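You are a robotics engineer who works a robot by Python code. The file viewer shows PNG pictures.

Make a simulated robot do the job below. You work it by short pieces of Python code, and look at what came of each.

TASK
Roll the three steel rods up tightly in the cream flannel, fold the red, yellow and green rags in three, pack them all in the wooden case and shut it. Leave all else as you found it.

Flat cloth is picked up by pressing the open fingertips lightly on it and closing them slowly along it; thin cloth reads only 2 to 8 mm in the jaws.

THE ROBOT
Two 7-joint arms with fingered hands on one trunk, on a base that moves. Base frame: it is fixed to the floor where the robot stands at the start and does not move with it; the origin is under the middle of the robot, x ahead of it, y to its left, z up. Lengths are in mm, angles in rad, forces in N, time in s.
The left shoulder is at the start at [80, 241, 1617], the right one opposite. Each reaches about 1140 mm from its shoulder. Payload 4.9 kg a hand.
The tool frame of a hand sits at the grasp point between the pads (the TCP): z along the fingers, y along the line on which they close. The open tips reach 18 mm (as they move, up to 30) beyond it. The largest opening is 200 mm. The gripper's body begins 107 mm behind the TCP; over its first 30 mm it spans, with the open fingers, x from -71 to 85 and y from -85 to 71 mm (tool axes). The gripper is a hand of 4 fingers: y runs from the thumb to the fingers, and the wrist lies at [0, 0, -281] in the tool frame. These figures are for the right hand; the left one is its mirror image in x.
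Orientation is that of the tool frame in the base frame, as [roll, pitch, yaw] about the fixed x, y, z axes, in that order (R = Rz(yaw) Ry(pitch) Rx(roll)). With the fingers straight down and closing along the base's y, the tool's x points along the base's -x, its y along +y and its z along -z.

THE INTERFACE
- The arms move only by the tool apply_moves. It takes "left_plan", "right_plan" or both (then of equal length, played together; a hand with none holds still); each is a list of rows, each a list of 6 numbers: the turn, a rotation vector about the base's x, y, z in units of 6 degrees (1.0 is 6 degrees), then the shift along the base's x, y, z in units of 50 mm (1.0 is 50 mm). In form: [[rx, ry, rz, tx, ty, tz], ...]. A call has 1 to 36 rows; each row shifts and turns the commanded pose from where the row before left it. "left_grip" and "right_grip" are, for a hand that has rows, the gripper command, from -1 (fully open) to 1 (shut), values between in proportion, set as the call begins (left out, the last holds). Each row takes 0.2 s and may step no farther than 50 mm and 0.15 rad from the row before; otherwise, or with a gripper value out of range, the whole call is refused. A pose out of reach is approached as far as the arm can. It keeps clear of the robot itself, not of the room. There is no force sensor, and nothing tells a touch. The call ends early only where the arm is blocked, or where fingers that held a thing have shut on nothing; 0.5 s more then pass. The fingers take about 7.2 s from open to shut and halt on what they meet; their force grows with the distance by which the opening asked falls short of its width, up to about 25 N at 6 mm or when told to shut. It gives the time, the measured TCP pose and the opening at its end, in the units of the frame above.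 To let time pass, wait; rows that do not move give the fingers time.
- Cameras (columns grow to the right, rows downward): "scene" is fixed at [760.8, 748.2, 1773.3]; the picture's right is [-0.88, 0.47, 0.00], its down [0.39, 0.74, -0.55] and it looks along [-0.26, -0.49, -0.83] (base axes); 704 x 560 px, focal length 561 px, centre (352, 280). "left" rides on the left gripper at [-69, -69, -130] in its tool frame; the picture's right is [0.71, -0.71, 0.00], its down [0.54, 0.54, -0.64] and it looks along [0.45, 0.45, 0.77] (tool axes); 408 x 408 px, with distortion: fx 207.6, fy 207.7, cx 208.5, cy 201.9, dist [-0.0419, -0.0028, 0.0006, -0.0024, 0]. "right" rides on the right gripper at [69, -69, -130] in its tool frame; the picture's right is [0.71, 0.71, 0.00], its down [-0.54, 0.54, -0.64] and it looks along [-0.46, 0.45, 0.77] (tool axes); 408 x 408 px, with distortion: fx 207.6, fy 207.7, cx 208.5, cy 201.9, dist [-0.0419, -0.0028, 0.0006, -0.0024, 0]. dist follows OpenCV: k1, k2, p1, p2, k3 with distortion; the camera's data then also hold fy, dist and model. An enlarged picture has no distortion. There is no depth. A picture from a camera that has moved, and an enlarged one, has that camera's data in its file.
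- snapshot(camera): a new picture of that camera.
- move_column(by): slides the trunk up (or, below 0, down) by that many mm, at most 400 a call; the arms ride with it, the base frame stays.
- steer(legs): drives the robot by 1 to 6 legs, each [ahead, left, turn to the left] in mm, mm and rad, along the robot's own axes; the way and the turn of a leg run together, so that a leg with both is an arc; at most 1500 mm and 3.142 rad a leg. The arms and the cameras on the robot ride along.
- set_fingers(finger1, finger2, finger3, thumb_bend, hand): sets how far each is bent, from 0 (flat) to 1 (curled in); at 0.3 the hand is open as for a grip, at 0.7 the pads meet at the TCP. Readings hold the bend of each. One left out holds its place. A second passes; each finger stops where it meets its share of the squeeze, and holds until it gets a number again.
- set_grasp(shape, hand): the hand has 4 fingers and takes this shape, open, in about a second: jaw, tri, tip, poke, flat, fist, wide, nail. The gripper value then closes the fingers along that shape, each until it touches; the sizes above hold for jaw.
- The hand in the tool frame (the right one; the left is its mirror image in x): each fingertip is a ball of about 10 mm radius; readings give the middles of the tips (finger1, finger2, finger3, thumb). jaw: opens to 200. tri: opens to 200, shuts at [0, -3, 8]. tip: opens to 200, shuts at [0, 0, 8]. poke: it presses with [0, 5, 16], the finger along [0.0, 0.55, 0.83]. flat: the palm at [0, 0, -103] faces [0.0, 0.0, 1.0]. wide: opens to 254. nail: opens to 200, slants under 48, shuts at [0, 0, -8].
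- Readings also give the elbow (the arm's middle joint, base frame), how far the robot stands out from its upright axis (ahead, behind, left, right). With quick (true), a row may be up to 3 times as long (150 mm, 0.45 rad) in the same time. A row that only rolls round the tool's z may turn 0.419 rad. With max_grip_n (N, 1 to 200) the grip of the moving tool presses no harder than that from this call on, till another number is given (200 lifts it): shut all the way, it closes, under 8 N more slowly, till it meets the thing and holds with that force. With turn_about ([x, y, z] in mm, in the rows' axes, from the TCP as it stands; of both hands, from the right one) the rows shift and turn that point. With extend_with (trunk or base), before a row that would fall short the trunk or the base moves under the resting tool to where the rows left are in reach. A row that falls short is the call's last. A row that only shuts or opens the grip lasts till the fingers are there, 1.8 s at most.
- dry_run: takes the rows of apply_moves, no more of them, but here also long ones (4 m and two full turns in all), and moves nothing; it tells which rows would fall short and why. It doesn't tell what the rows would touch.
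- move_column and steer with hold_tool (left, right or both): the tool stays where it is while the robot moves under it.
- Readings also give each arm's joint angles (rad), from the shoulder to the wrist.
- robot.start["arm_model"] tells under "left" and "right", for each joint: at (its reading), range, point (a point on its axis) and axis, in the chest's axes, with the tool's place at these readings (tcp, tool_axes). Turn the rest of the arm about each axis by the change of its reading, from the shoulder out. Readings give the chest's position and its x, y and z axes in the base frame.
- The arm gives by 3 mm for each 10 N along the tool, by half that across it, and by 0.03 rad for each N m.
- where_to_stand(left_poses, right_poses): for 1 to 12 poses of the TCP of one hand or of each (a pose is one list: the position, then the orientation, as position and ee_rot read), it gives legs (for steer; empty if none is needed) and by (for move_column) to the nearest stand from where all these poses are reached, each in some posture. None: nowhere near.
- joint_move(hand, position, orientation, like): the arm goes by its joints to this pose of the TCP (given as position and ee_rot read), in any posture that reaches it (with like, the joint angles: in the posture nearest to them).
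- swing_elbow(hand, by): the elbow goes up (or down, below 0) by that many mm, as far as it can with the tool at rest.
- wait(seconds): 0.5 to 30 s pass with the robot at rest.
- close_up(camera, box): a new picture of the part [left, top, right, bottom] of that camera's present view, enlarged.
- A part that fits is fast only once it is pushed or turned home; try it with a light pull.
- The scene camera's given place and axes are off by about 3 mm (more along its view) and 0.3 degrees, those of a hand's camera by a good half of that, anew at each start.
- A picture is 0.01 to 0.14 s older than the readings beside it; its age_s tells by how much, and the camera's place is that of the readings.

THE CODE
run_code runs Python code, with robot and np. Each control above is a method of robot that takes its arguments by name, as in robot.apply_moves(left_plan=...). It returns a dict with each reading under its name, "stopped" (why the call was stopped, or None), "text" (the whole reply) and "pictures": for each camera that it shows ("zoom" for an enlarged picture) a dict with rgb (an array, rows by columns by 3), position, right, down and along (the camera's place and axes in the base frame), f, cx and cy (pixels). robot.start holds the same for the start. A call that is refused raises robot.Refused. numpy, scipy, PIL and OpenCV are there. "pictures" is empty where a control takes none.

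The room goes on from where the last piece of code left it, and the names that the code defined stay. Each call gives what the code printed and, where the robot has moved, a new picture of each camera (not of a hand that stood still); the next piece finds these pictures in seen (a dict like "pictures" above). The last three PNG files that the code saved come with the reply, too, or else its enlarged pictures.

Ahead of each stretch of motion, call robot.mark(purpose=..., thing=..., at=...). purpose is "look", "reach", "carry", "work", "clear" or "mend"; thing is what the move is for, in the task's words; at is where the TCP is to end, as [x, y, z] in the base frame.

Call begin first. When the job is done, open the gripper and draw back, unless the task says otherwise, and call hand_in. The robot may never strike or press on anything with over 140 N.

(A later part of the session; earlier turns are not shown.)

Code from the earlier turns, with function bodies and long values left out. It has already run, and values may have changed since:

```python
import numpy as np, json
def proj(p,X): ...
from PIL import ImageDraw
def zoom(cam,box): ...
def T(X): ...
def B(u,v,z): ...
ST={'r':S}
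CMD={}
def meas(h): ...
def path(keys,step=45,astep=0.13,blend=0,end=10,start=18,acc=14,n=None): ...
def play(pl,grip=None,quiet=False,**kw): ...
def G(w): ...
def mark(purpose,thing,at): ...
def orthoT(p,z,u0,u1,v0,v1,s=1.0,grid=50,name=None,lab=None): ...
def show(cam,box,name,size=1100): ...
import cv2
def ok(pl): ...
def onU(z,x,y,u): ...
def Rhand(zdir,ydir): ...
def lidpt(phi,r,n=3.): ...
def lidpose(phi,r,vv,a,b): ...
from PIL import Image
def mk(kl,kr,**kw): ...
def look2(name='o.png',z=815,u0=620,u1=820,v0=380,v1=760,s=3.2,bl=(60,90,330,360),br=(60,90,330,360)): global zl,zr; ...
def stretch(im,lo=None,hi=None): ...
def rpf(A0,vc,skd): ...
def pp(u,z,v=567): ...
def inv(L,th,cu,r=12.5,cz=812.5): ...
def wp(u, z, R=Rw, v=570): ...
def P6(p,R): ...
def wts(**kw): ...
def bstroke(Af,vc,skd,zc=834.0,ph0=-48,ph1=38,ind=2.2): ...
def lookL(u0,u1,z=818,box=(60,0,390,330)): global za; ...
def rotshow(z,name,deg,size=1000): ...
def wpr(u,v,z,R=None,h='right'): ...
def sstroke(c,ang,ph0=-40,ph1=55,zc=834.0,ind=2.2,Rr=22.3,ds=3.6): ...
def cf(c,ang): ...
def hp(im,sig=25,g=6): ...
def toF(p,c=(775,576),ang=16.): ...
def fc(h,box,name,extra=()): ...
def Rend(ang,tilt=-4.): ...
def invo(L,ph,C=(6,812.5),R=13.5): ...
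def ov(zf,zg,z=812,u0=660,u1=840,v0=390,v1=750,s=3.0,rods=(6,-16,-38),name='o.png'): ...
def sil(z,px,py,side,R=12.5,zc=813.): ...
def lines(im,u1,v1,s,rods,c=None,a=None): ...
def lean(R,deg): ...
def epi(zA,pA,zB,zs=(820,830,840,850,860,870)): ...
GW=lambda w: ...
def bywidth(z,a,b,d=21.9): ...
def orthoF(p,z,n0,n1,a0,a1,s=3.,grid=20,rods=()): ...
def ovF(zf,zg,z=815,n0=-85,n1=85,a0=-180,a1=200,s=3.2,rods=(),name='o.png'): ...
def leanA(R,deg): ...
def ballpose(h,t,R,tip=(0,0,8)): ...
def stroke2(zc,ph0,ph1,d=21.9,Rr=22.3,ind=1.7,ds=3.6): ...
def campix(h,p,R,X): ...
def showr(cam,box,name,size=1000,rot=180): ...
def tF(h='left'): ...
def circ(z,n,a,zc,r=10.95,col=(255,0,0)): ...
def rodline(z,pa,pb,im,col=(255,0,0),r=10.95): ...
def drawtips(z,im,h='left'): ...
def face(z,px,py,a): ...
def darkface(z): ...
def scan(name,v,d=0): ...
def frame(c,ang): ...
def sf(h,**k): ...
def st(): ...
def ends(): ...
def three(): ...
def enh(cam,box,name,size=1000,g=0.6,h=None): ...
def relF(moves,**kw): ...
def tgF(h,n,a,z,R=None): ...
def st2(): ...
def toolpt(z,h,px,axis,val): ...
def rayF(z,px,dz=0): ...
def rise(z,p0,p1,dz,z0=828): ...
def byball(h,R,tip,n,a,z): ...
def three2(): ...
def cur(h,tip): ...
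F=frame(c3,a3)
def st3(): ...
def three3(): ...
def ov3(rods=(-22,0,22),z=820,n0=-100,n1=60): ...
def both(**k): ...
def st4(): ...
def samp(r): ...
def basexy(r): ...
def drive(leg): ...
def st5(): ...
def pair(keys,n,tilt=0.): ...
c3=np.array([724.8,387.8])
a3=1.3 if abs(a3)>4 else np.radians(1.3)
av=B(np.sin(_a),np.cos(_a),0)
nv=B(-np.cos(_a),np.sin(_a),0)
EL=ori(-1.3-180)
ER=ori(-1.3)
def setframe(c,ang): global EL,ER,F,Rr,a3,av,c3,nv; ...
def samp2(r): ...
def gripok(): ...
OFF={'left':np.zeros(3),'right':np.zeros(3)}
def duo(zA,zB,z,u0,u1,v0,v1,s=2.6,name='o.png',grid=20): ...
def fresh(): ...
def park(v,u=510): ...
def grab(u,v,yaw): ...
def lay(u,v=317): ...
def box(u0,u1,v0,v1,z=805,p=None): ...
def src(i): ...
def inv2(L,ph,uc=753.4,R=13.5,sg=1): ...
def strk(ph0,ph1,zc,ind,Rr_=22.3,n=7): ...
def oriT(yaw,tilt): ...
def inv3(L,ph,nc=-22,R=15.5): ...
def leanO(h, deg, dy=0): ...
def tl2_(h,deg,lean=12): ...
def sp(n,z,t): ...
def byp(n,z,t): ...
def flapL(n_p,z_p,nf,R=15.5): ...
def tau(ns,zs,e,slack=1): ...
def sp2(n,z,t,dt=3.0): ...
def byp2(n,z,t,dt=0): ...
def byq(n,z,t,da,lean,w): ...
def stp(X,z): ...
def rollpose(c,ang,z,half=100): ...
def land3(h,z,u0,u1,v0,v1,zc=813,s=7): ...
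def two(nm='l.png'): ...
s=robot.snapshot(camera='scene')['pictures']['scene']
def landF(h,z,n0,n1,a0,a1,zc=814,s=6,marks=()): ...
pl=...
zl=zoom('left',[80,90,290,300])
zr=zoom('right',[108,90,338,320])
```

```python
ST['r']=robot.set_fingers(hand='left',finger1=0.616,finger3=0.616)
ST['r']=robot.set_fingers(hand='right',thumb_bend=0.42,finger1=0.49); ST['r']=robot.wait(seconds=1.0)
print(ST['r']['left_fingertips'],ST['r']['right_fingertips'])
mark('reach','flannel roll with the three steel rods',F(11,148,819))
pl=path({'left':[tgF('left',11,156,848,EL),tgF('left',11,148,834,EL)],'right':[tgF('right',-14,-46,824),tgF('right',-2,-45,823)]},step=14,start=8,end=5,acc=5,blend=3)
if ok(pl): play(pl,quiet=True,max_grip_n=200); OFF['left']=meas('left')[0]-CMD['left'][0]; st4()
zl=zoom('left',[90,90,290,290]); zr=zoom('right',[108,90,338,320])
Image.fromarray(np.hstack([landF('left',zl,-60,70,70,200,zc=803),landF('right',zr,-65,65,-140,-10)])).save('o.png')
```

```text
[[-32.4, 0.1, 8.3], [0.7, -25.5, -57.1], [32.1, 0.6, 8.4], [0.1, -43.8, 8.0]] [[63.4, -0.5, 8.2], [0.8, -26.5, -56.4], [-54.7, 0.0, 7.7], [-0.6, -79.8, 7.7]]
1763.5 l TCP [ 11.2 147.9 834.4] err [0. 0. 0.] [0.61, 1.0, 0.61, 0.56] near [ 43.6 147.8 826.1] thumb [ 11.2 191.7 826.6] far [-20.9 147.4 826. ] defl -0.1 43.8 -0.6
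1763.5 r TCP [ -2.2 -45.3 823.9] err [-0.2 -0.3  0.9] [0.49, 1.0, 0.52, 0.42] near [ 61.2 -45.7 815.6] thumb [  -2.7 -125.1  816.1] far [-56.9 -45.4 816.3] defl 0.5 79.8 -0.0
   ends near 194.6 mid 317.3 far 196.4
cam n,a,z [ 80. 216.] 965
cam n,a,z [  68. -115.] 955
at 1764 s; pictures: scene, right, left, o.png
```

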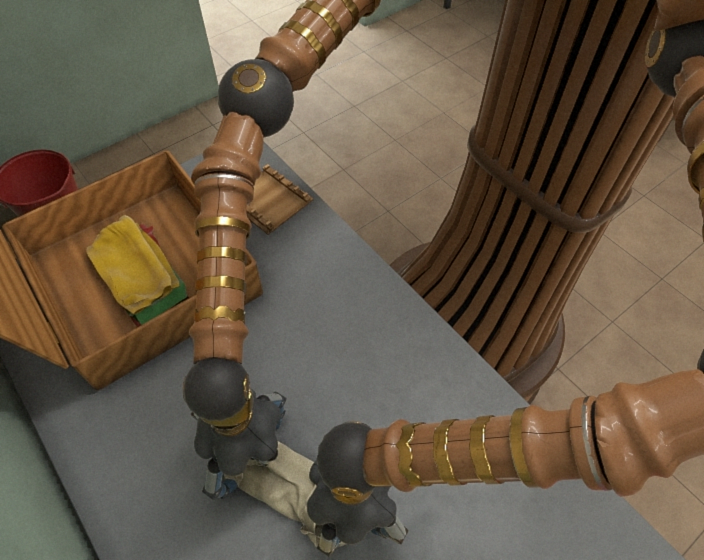

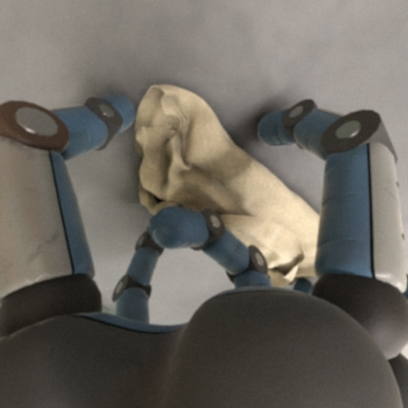

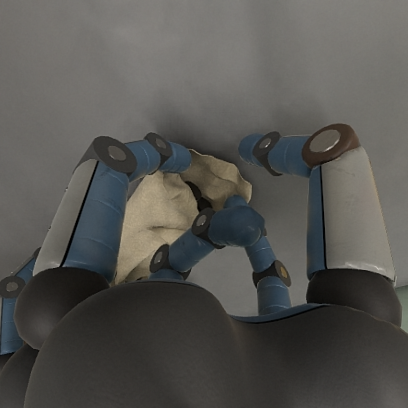

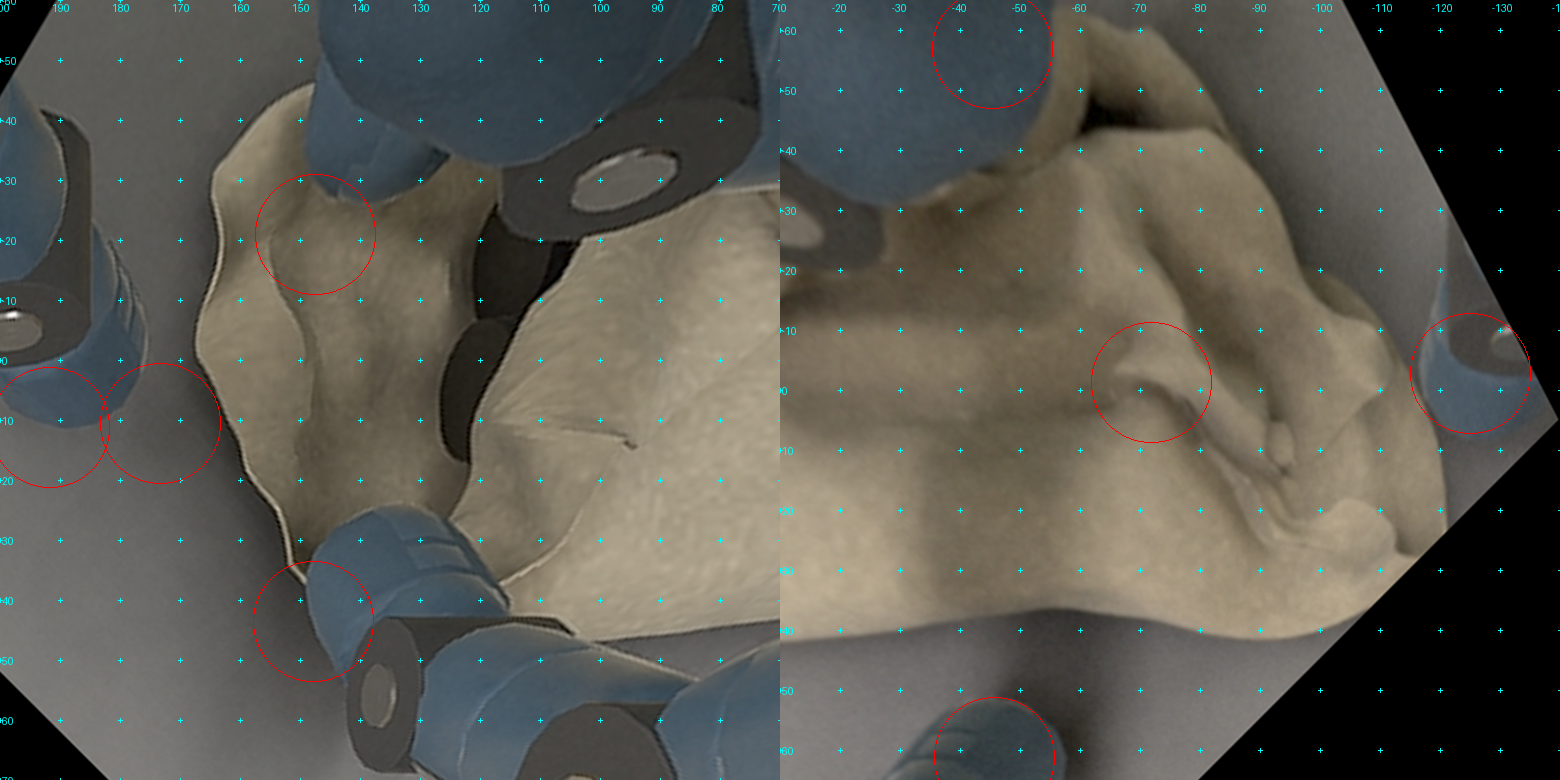

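```python
play(path({'left':[tgF('left',7,143.5,826),tgF('left',7,143.5,818.8)]},step=6,start=5,end=2,acc=2),quiet=True); st4()
ST['r']=robot.set_fingers(hand='left',finger1=0.76,finger3=0.76); st4()
ST['r']=robot.wait(seconds=0.8); st4(); print(ST['r']['left_fingertips'])
zl=zoom('left',[130,120,260,250])
Image.fromarray(np.array(Image.fromarray(zl['rgb']).resize((900,900),Image.LANCZOS))).point(lambda x:int(255*(x/255)**0.7)).save('l.png')
```

```text
1765.0 l TCP [  6.3 143.2 819.8] err [-0.7 -0.3  1. ] [0.61, 1.0, 0.61, 0.56] near [ 38.1 143.4 812. ] thumb [  6.3 187.  812. ] far [-25.8 142.6 811.4] defl 0.3 43.8 -0.6
1765.0 r TCP [ -1.9 -45.4 823.7] err [ 0.1 -0.4  0.7] [0.49, 1.0, 0.52, 0.42] near [ 61.5 -45.8 815.4] thumb [  -2.4 -125.2  815.9] far [-56.6 -45.4 816.1] defl 0.5 79.8 -0.0
   ends near 190.7 mid 312.3 far 190.6
1766.2 l TCP [  7.3 143.4 819. ] err [ 0.3 -0.1  0.2] [0.71, 1.0, 0.71, 0.56] near [ 17.  143.1 814.7] thumb [  7.3 187.3 811.2] far [ -2.8 143.9 815. ] defl -0.3 43.8 0.4
1766.2 r TCP [ -2.  -45.2 823.5] err [ 0.  -0.2  0.5] [0.49, 1.0, 0.52, 0.42] near [ 61.4 -45.6 815.2] thumb [  -2.5 -125.   815.7] far [-56.7 -45.3 815.9] defl 0.5 79.8 -0.0
   ends near 193.9 mid 312.5 far 196.7
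1767.1 l TCP [  6.9 143.  818.9] err [-0.1 -0.5  0.1] [0.71, 1.0, 0.71, 0.56] near [ 15.4 143.3 814.1] thumb [  6.8 186.9 811.1] far [ -2.3 143.4 813.4] defl 0.3 43.8 0.3
1767.1 r TCP [ -1.9 -45.3 823.6] err [ 0.1 -0.3  0.6] [0.49, 1.0, 0.52, 0.42] near [ 61.4 -45.7 815.3] thumb [  -2.5 -125.1  815.8] far [-56.7 -45.3 816. ] defl 0.5 79.8 -0.0
   ends near 194.5 mid 312.2 far 196.4
[[-8.5, -0.3, 4.8], [0.7, -25.5, -57.1], [9.2, -0.3, 5.5], [0.1, -43.8, 8.0]]
at 1767 s; pictures: scene, left, l.png
```

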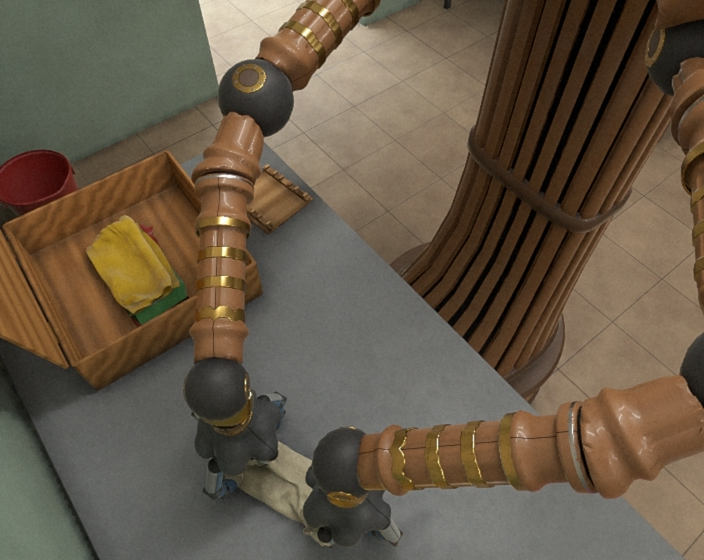

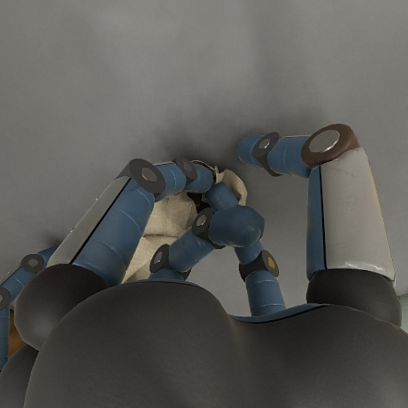

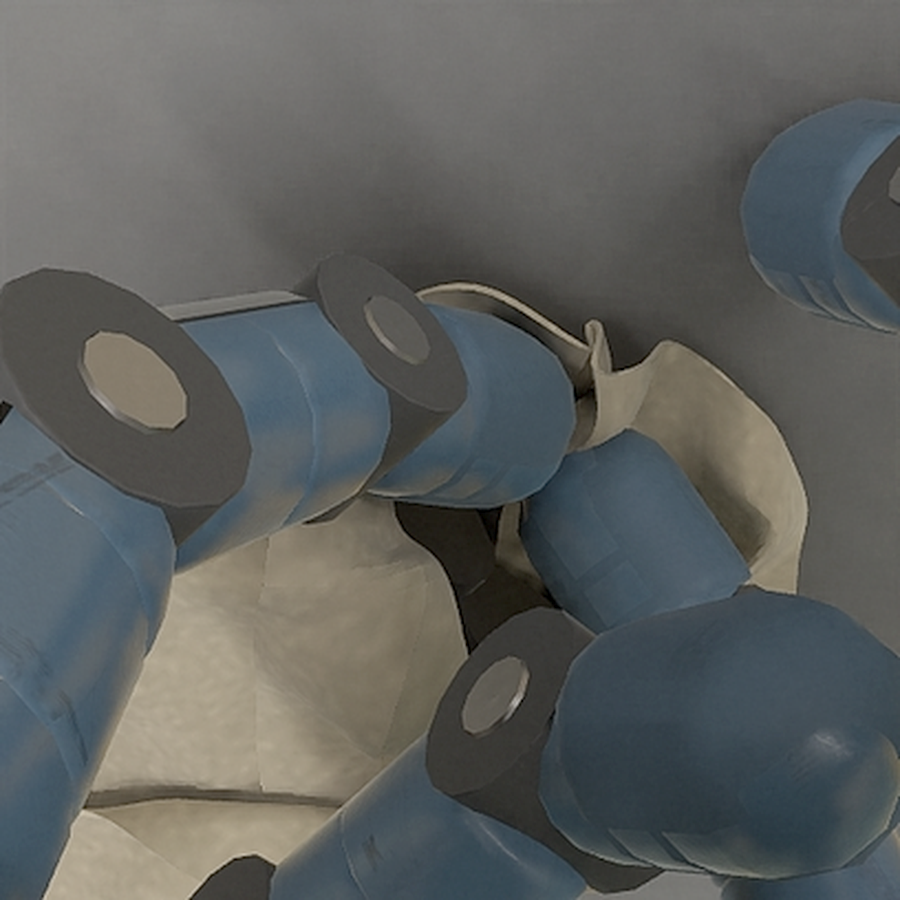

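```python
mark('work','flannel roll with the three steel rods',F(7,138,840))
play(path({'left':[tgF('left',7,141,828),tgF('left',7,138,836)]},step=5,start=4,end=3,acc=2),quiet=True); st4(); print(ST['r']['left_fingertips'])
zl=zoom('left',[130,120,260,250])
Image.fromarray(np.array(Image.fromarray(zl['rgb']).resize((900,900),Image.LANCZOS))).point(lambda x:int(255*(x/255)**0.7)).save('l.png')
```

```text
1768.4 l TCP [  7.4 138.  835.8] err [ 0.4 -0.  -0.2] [0.71, 1.0, 0.71, 0.56] near [ 15.9 138.3 831. ] thumb [  7.8 183.  828.3] far [ -1.8 138.3 830.3] defl 0.3 45.0 0.3
1768.4 r TCP [ -2.  -45.4 823.6] err [-0.  -0.4  0.6] [0.49, 1.0, 0.52, 0.42] near [ 61.4 -45.8 815.3] thumb [  -2.6 -125.1  815.8] far [-56.7 -45.4 816. ] defl 0.5 79.8 -0.0
   ends near 190.3 mid 308.5 far 192.3
[[-8.5, -0.3, 4.8], [0.7, -25.5, -57.1], [9.2, -0.3, 5.5], [-0.4, -45.0, 7.7]]
at 1769 s; pictures: scene, left, l.png
```

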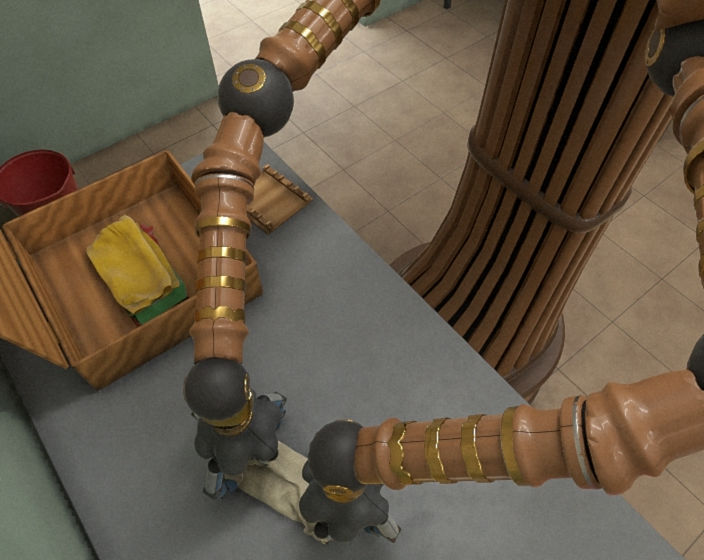

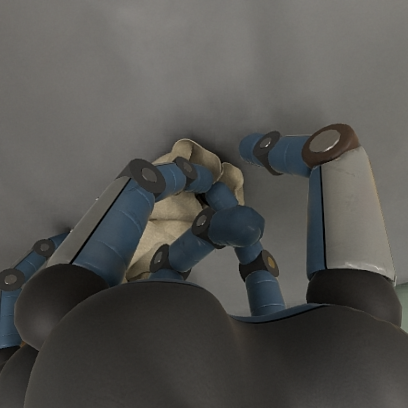

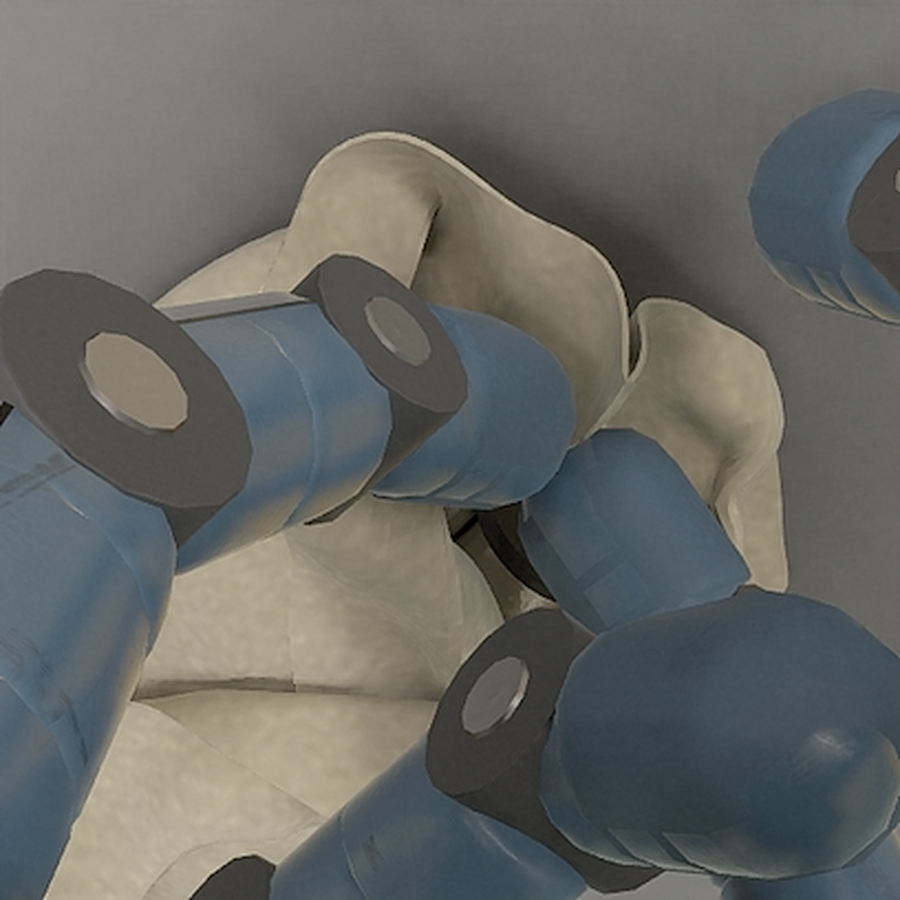

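```python
play(path({'left':[tgF('left',7,135,848)]},step=4,start=4,end=3,acc=2),quiet=True); st4(); print(ST['r']['left_fingertips'])
zl=zoom('left',[110,100,280,270]); zr=zoom('right',[200,130,370,300])
Image.fromarray(np.hstack([np.array(Image.fromarray(z['rgb']).resize((900,900),Image.LANCZOS)) for z in (zl,zr)])).point(lambda x:int(255*(x/255)**0.7)).save('l.png')
```

```text
1769.8 l TCP [  6.9 134.4 847.5] err [-0.1 -0.6 -0.5] [0.71, 1.0, 0.71, 0.56] near [ 15.4 134.7 842.7] thumb [  7.4 179.4 840. ] far [ -2.3 134.7 842. ] defl 0.3 45.0 0.3
1769.8 r TCP [ -2.  -45.2 823.6] err [ 0.  -0.2  0.6] [0.49, 1.0, 0.52, 0.42] near [ 61.4 -45.6 815.3] thumb [  -2.5 -125.   815.8] far [-56.7 -45.3 816. ] defl 0.5 79.8 -0.0
   ends near 188.1 mid 305.5 far 189.8
[[-8.5, -0.3, 4.8], [0.7, -25.5, -57.1], [9.2, -0.3, 5.5], [-0.4, -45.0, 7.7]]
at 1770 s; pictures: scene, left, l.png
```

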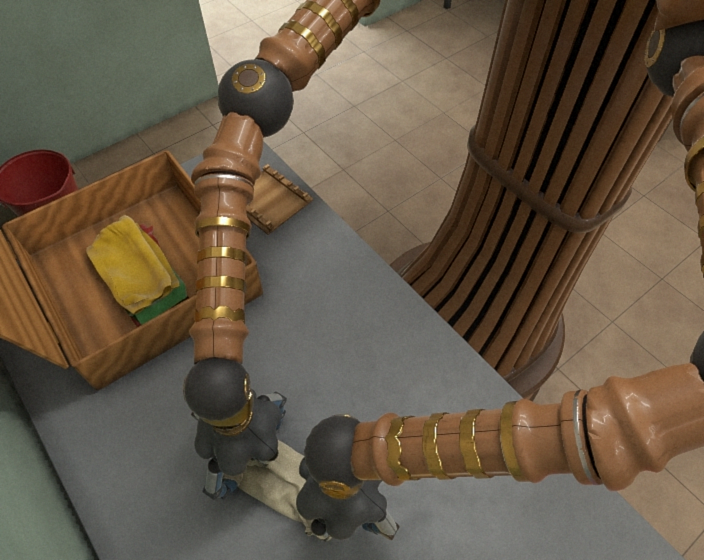

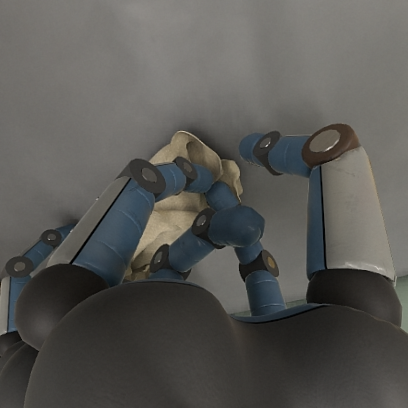

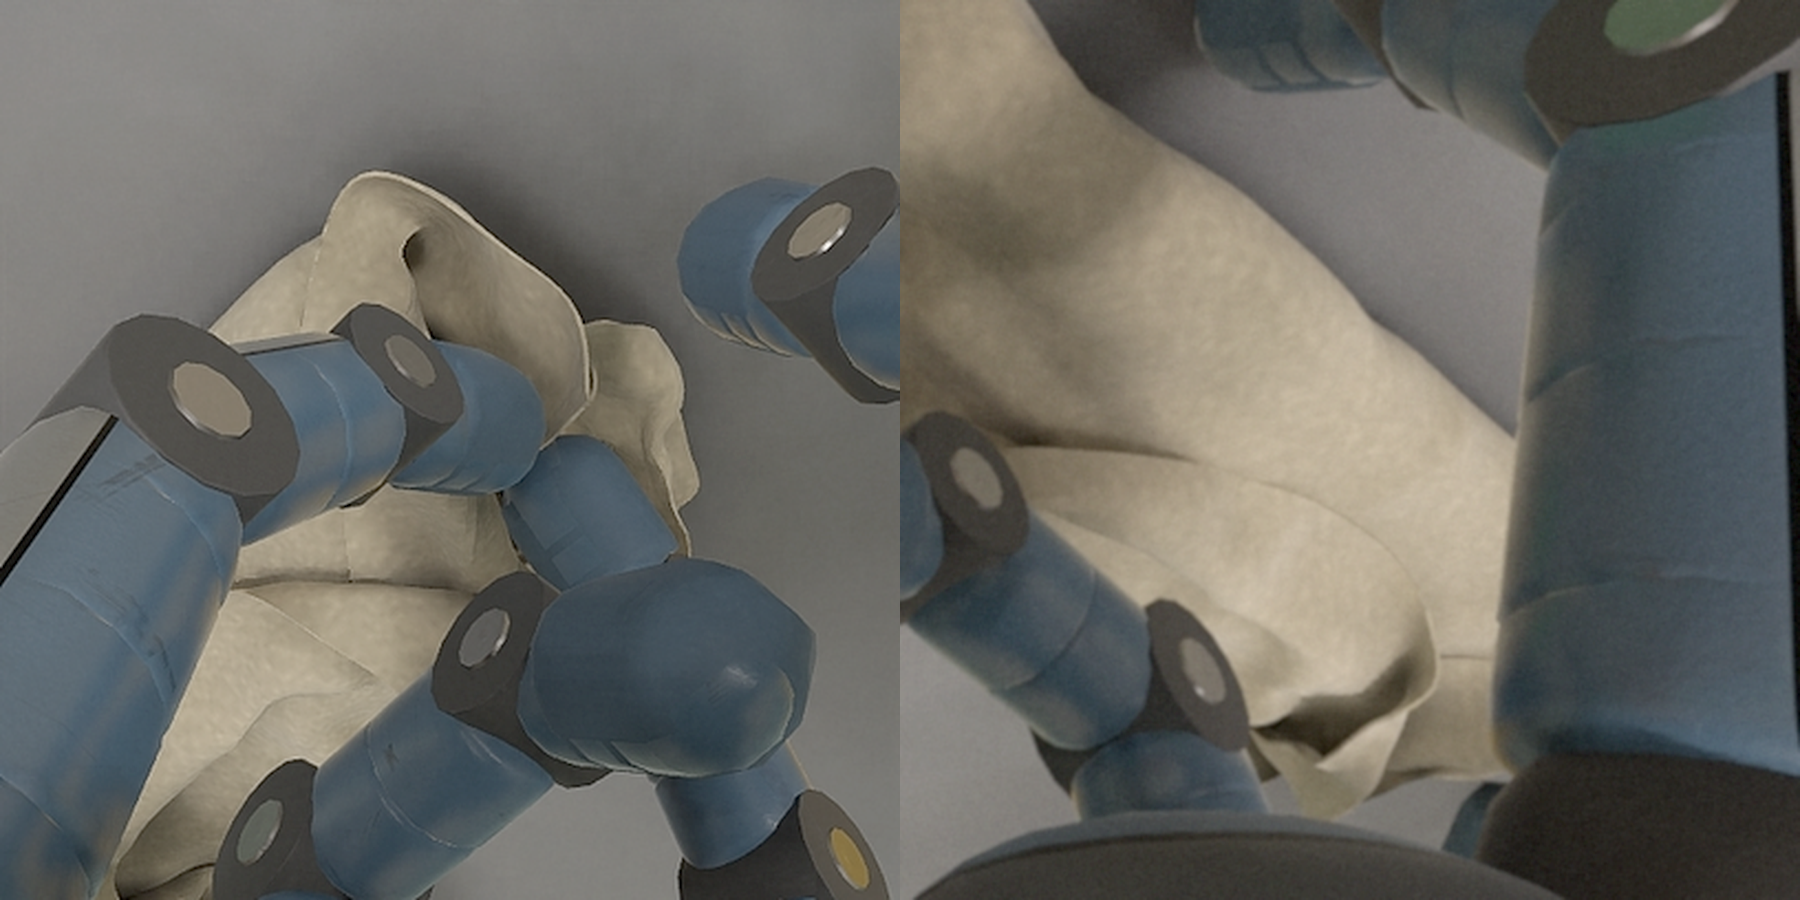

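```python
show('scene',[230,450,350,560],'s.png',950)
zl=zoom('left',[150,135,250,235]); zr=zoom('right',[240,200,340,300])
Image.fromarray(np.hstack([np.array(Image.fromarray(z['rgb']).resize((900,900),Image.LANCZOS)) for z in (zl,zr)])).point(lambda x:int(255*(x/255)**0.7)).save('l.png')
zl=zoom('left',[90,90,290,290]); zr=zoom('right',[138,90,368,320])
Image.fromarray(np.hstack([landF('left',zl,-60,70,60,190,zc=814,s=5),landF('right',zr,-60,70,-70,140,s=5)])).save('o.png')
```

```text
cam n,a,z [ 76. 203.] 978
cam n,a,z [  68. -115.] 954
at 1773 s; pictures: s.png, l.png, o.png
```

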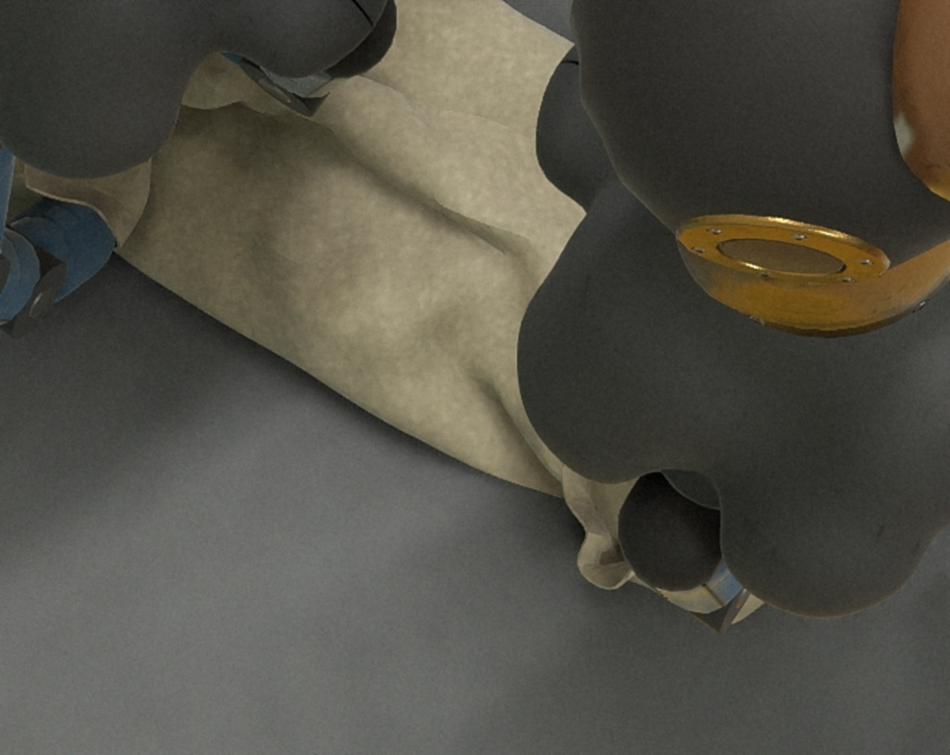

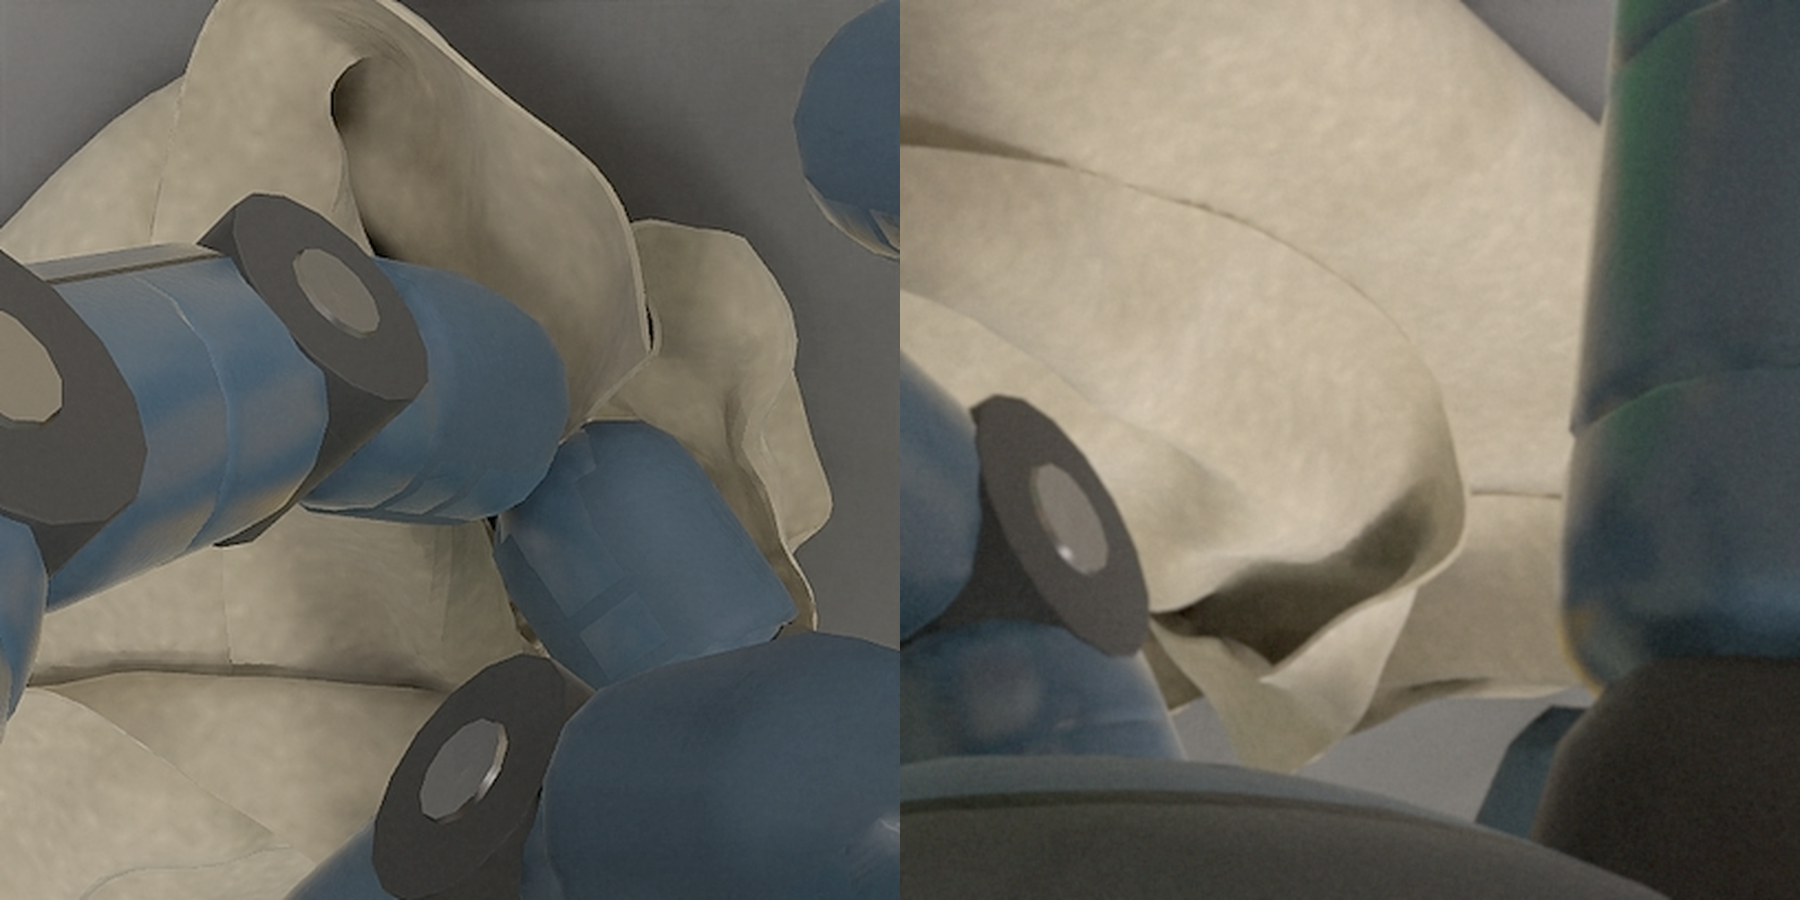

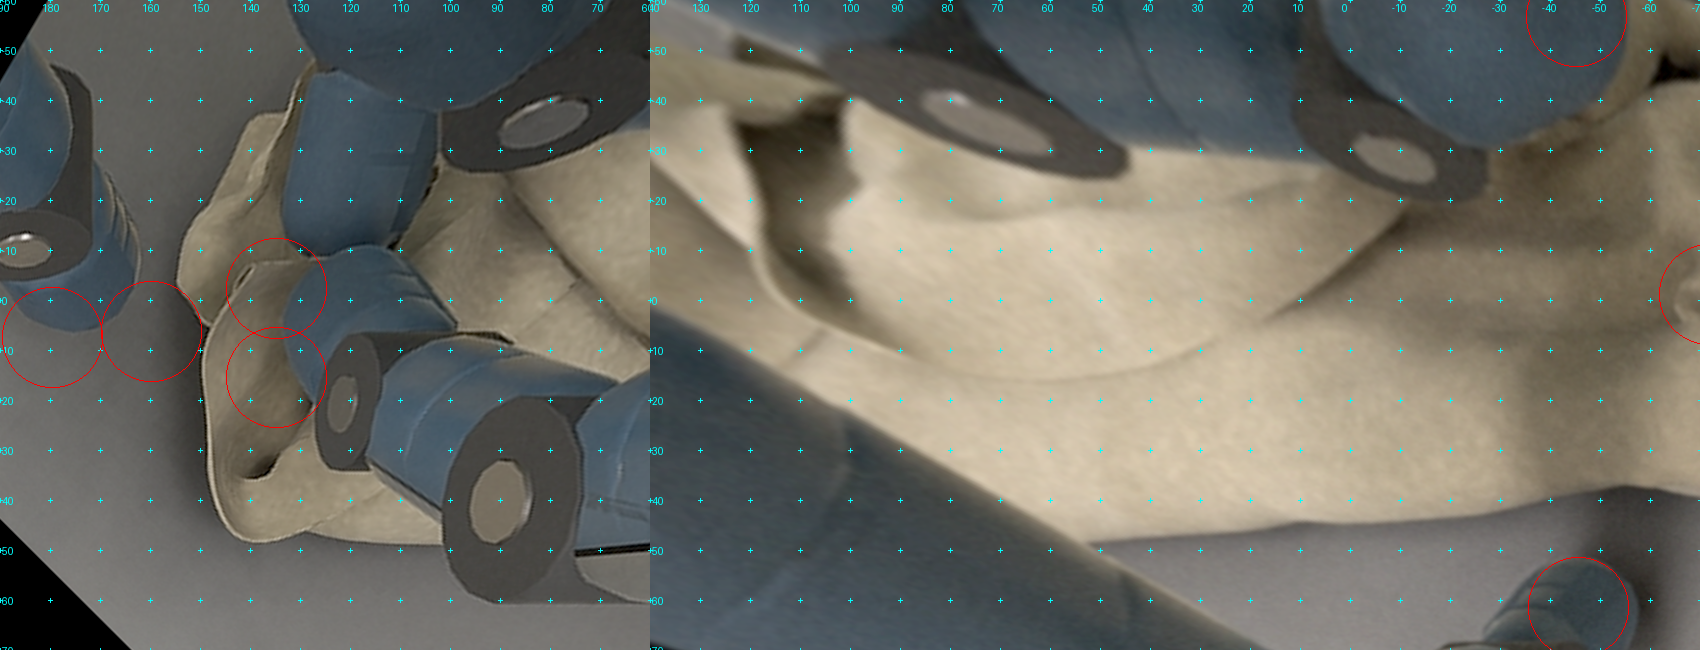

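```python
play(path({'left':[tgF('left',7,132,863)]},step=5,start=4,end=3,acc=2),quiet=True); st4(); print(ST['r']['left_fingertips'])
zl=zoom('left',[120,110,280,270]); zr=zoom('right',[220,160,360,300])
Image.fromarray(np.hstack([np.array(Image.fromarray(z['rgb']).resize((900,900),Image.LANCZOS)) for z in (zl,zr)])).point(lambda x:int(255*(x/255)**0.7)).save('l.png')
show('scene',[230,450,350,560],'s.png',950)
```

```text
1774.2 l TCP [  7.2 131.8 862.5] err [ 0.2 -0.2 -0.5] [0.71, 1.0, 0.71, 0.56] near [ 15.7 132.1 857.7] thumb [  7.6 176.8 855. ] far [ -2.  132.1 857. ] defl 0.3 45.0 0.3
1774.2 r TCP [ -2.1 -45.3 823.5] err [-0.1 -0.3  0.5] [0.49, 1.0, 0.52, 0.42] near [ 61.3 -45.7 815.2] thumb [  -2.6 -125.1  815.7] far [-56.8 -45.3 815.9] defl 0.5 79.8 -0.0
   ends near 188.4 mid 304.6 far 190.2
[[-8.5, -0.3, 4.8], [0.7, -25.5, -57.1], [9.2, -0.3, 5.5], [-0.4, -45.0, 7.7]]
at 1775 s; pictures: scene, left, l.png, s.png
```

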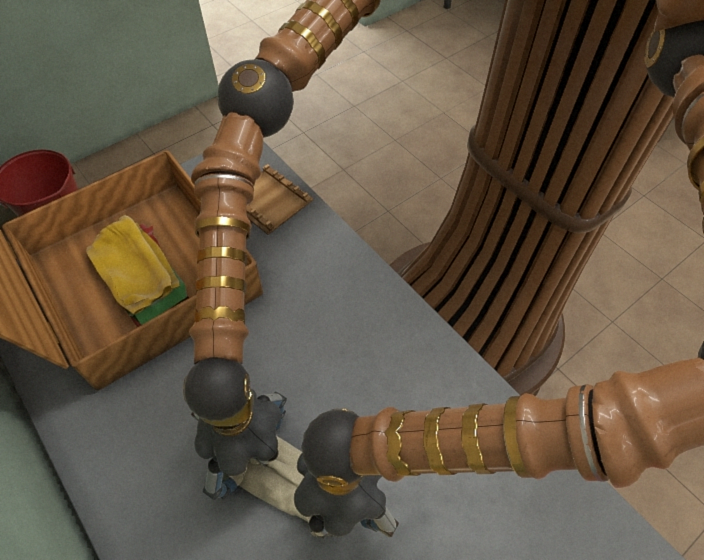

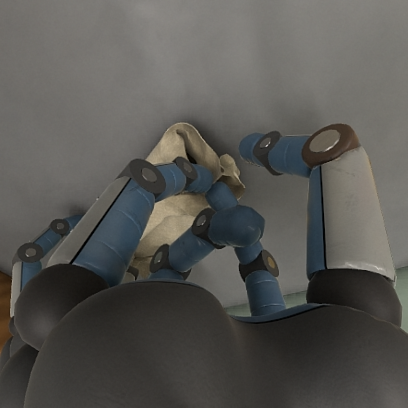

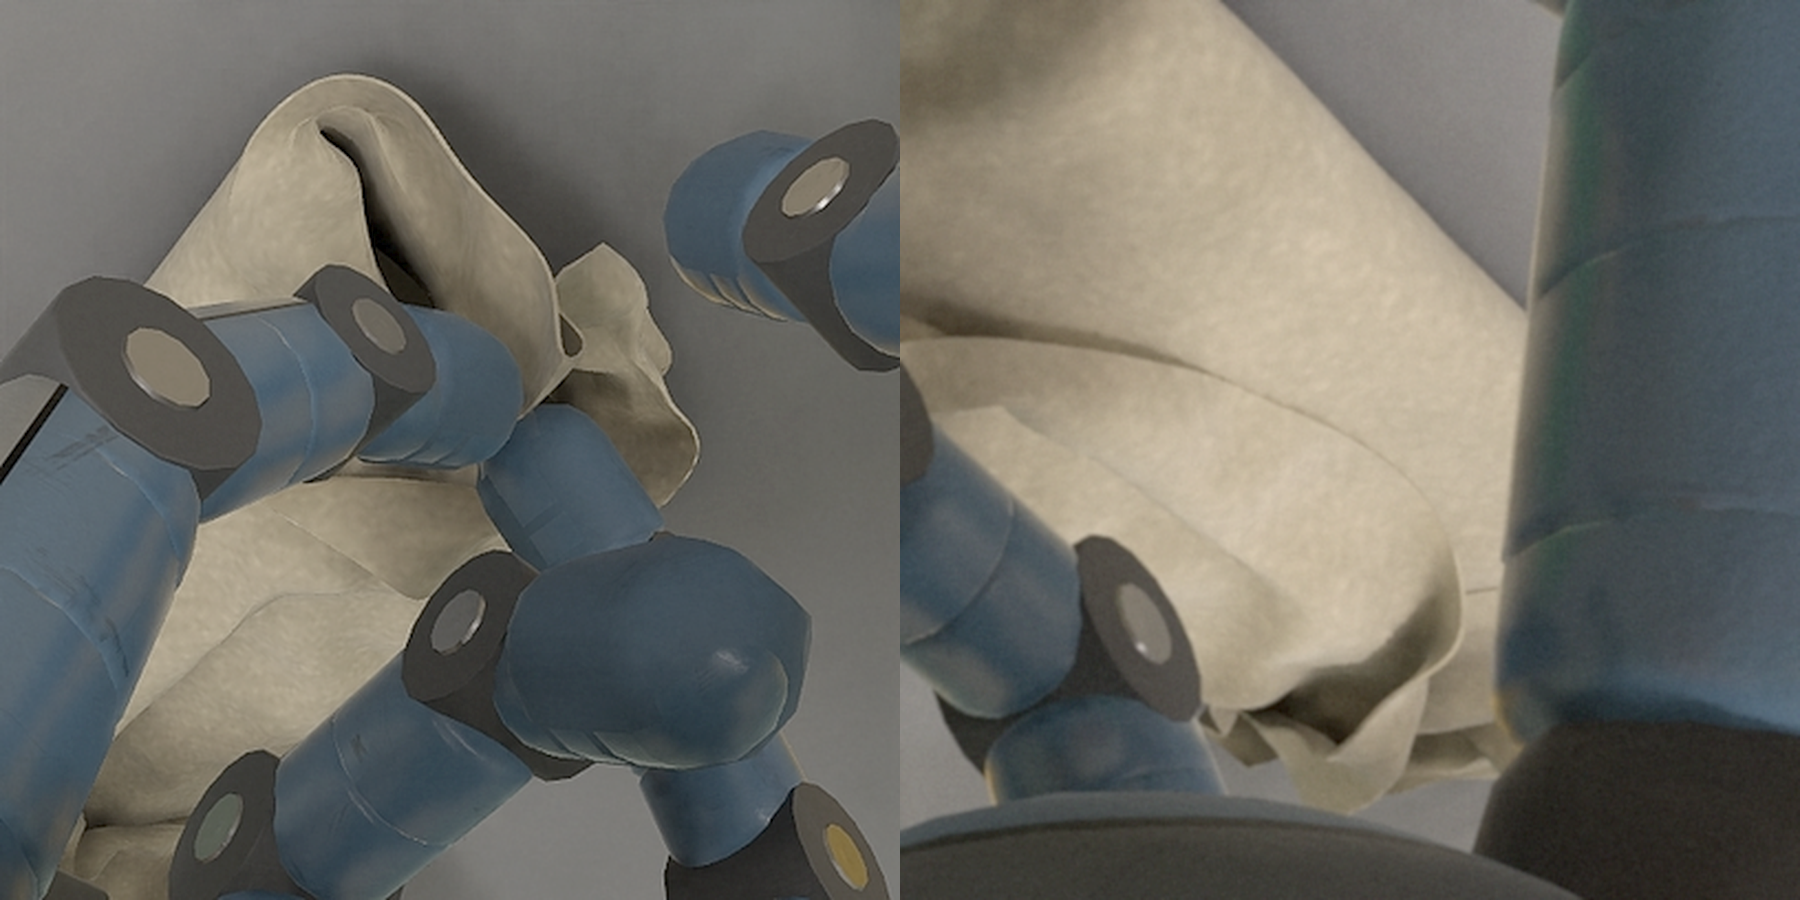

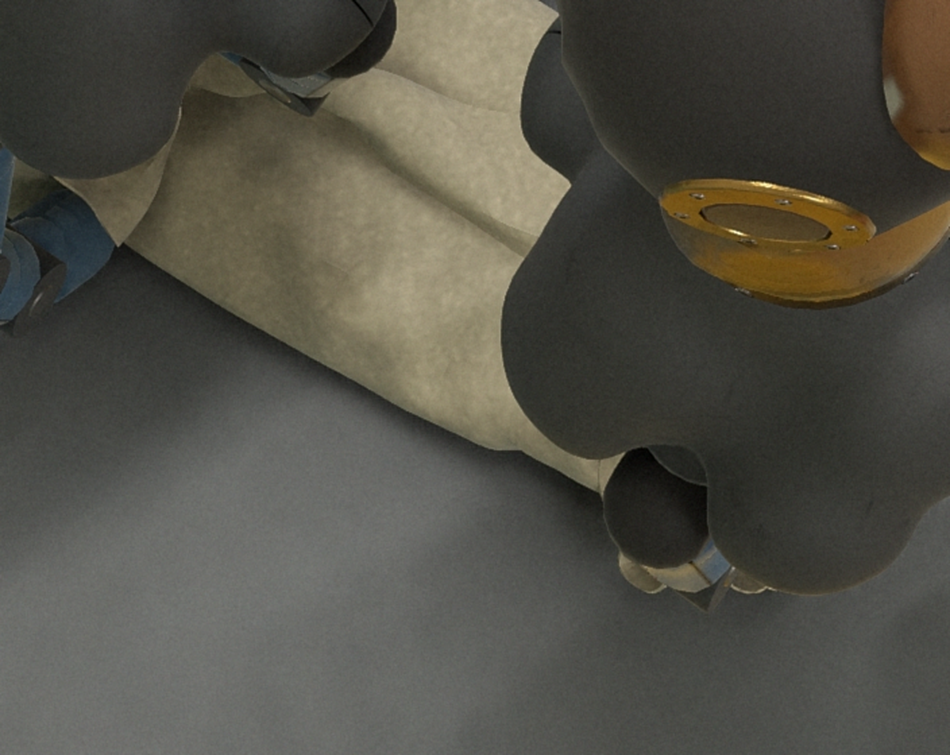

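```python
zl=zoom('left',[90,90,290,290]); zr=zoom('right',[98,70,368,340])
Image.fromarray(np.hstack([landF('left',zl,-60,80,60,190,zc=814,s=5),landF('right',zr,-60,80,-130,90,s=5)])).save('o.png')
zl=zoom('left',[160,115,240,195])
Image.fromarray(np.array(Image.fromarray(zl['rgb']).resize((900,900),Image.LANCZOS))).point(lambda x:int(255*(x/255)**0.5)).save('l.png')
```

```text
cam n,a,z [ 76. 200.] 992
cam n,a,z [  68. -115.] 954
at 1780 s; pictures: o.png, l.png
```

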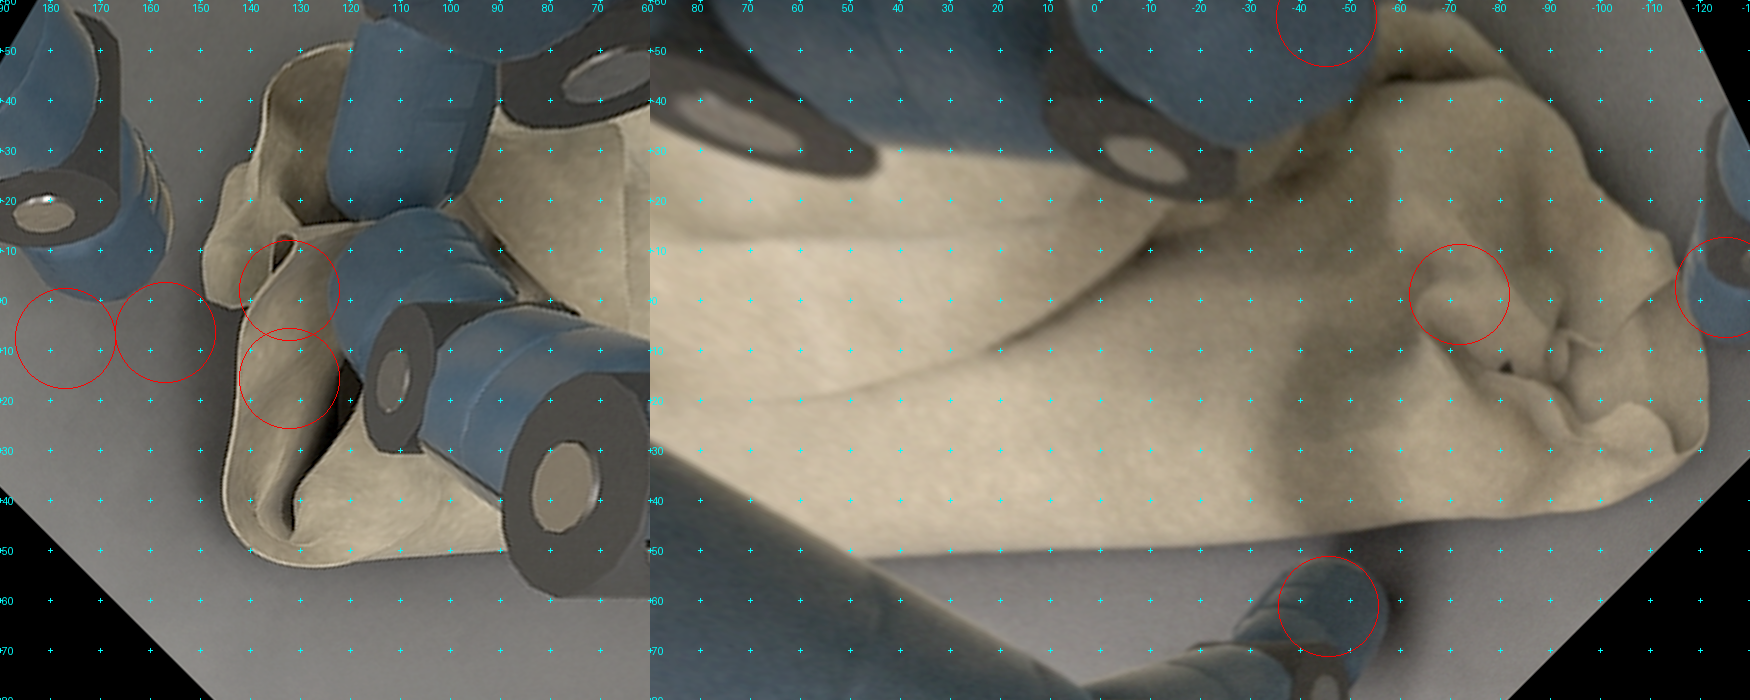

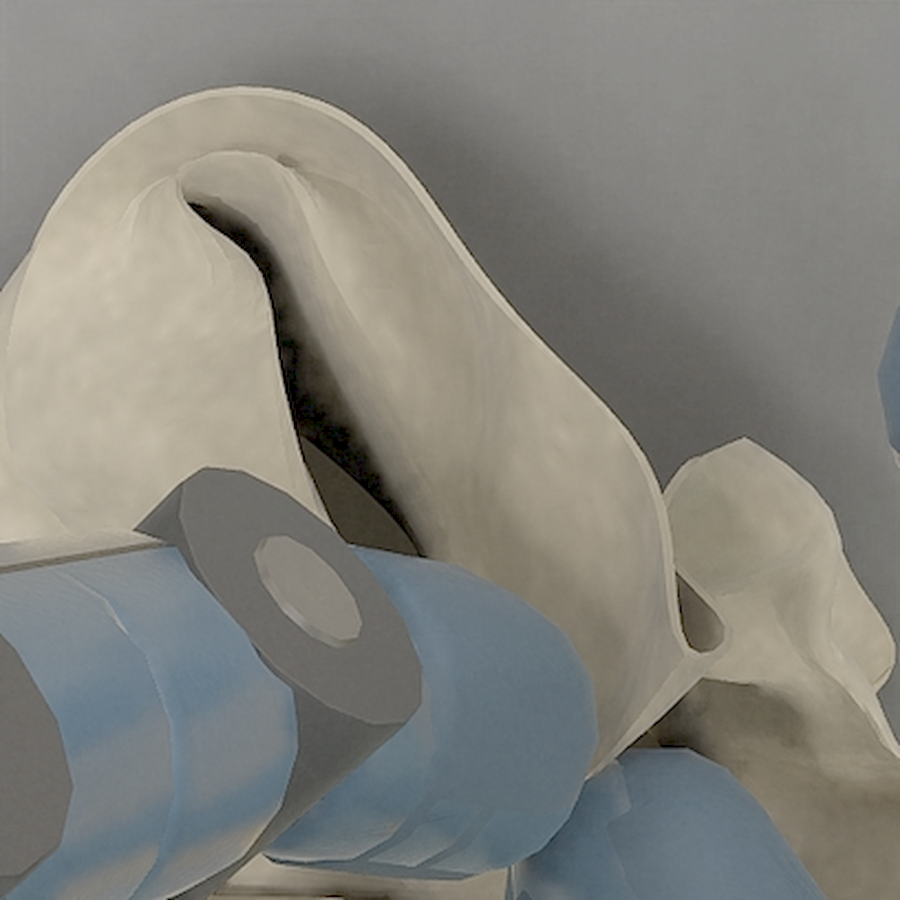

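```python
mark('mend','flannel roll with the three steel rods',F(10,185,820))
play(path({'left':[tgF('left',8,142,846),tgF('left',10,154,826),tgF('left',10,164,820)]},step=10,start=6,end=4,acc=3,blend=3),quiet=True); st4()
play(path({'left':[tgF('left',10,182,820)]},step=5,start=4,end=3,acc=2),quiet=True); st4(); print(ST['r']['left_fingertips'])
zl=zoom('left',[90,90,290,290]); zr=zoom('right',[98,70,368,340])
Image.fromarray(np.hstack([landF('left',zl,-60,80,80,210,zc=808,s=5),landF('right',zr,-60,80,-130,90,s=5)])).save('o.png')
show('scene',[215,430,365,560],'s.png',950)
```

```text
1781.6 l TCP [ 10.2 163.5 819.6] err [ 0.2 -0.5 -0.4] [0.71, 1.0, 0.71, 0.56] near [ 19.3 162.4 815.3] thumb [ 10.6 208.5 812. ] far [  1.  163.8 814.1] defl -1.1 45.0 0.3
1781.6 r TCP [ -2.  -45.4 823.5] err [ 0.  -0.4  0.5] [0.49, 1.0, 0.52, 0.42] near [ 61.4 -45.9 815.2] thumb [  -2.5 -125.2  815.7] far [-56.7 -45.5 815.9] defl 0.5 79.8 -0.0
   ends near 212.5 mid 334.0 far 217.1
1782.9 l TCP [ 10.5 181.4 819.6] err [ 0.5 -0.6 -0.4] [0.71, 1.0, 0.71, 0.56] near [ 19.6 180.3 815.3] thumb [  9.8 225.5 812.2] far [  1.2 180.4 815.8] defl -1.1 44.1 -1.0
1782.9 r TCP [ -2.1 -45.3 823.5] err [-0.1 -0.3  0.5] [0.49, 1.0, 0.52, 0.42] near [ 61.3 -45.7 815.2] thumb [  -2.6 -125.1  815.7] far [-56.8 -45.3 815.9] defl 0.5 79.8 -0.0
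   ends near 229.8 mid 350.8 far 233.0
[[-9.1, 1.1, 4.3], [0.7, -25.5, -57.1], [9.3, 1.0, 3.8], [0.8, -44.1, 7.5]]
cam n,a,z [ 79. 250.] 950
cam n,a,z [  68. -115.] 954
at 1783 s; pictures: scene, left, o.png, s.png
```

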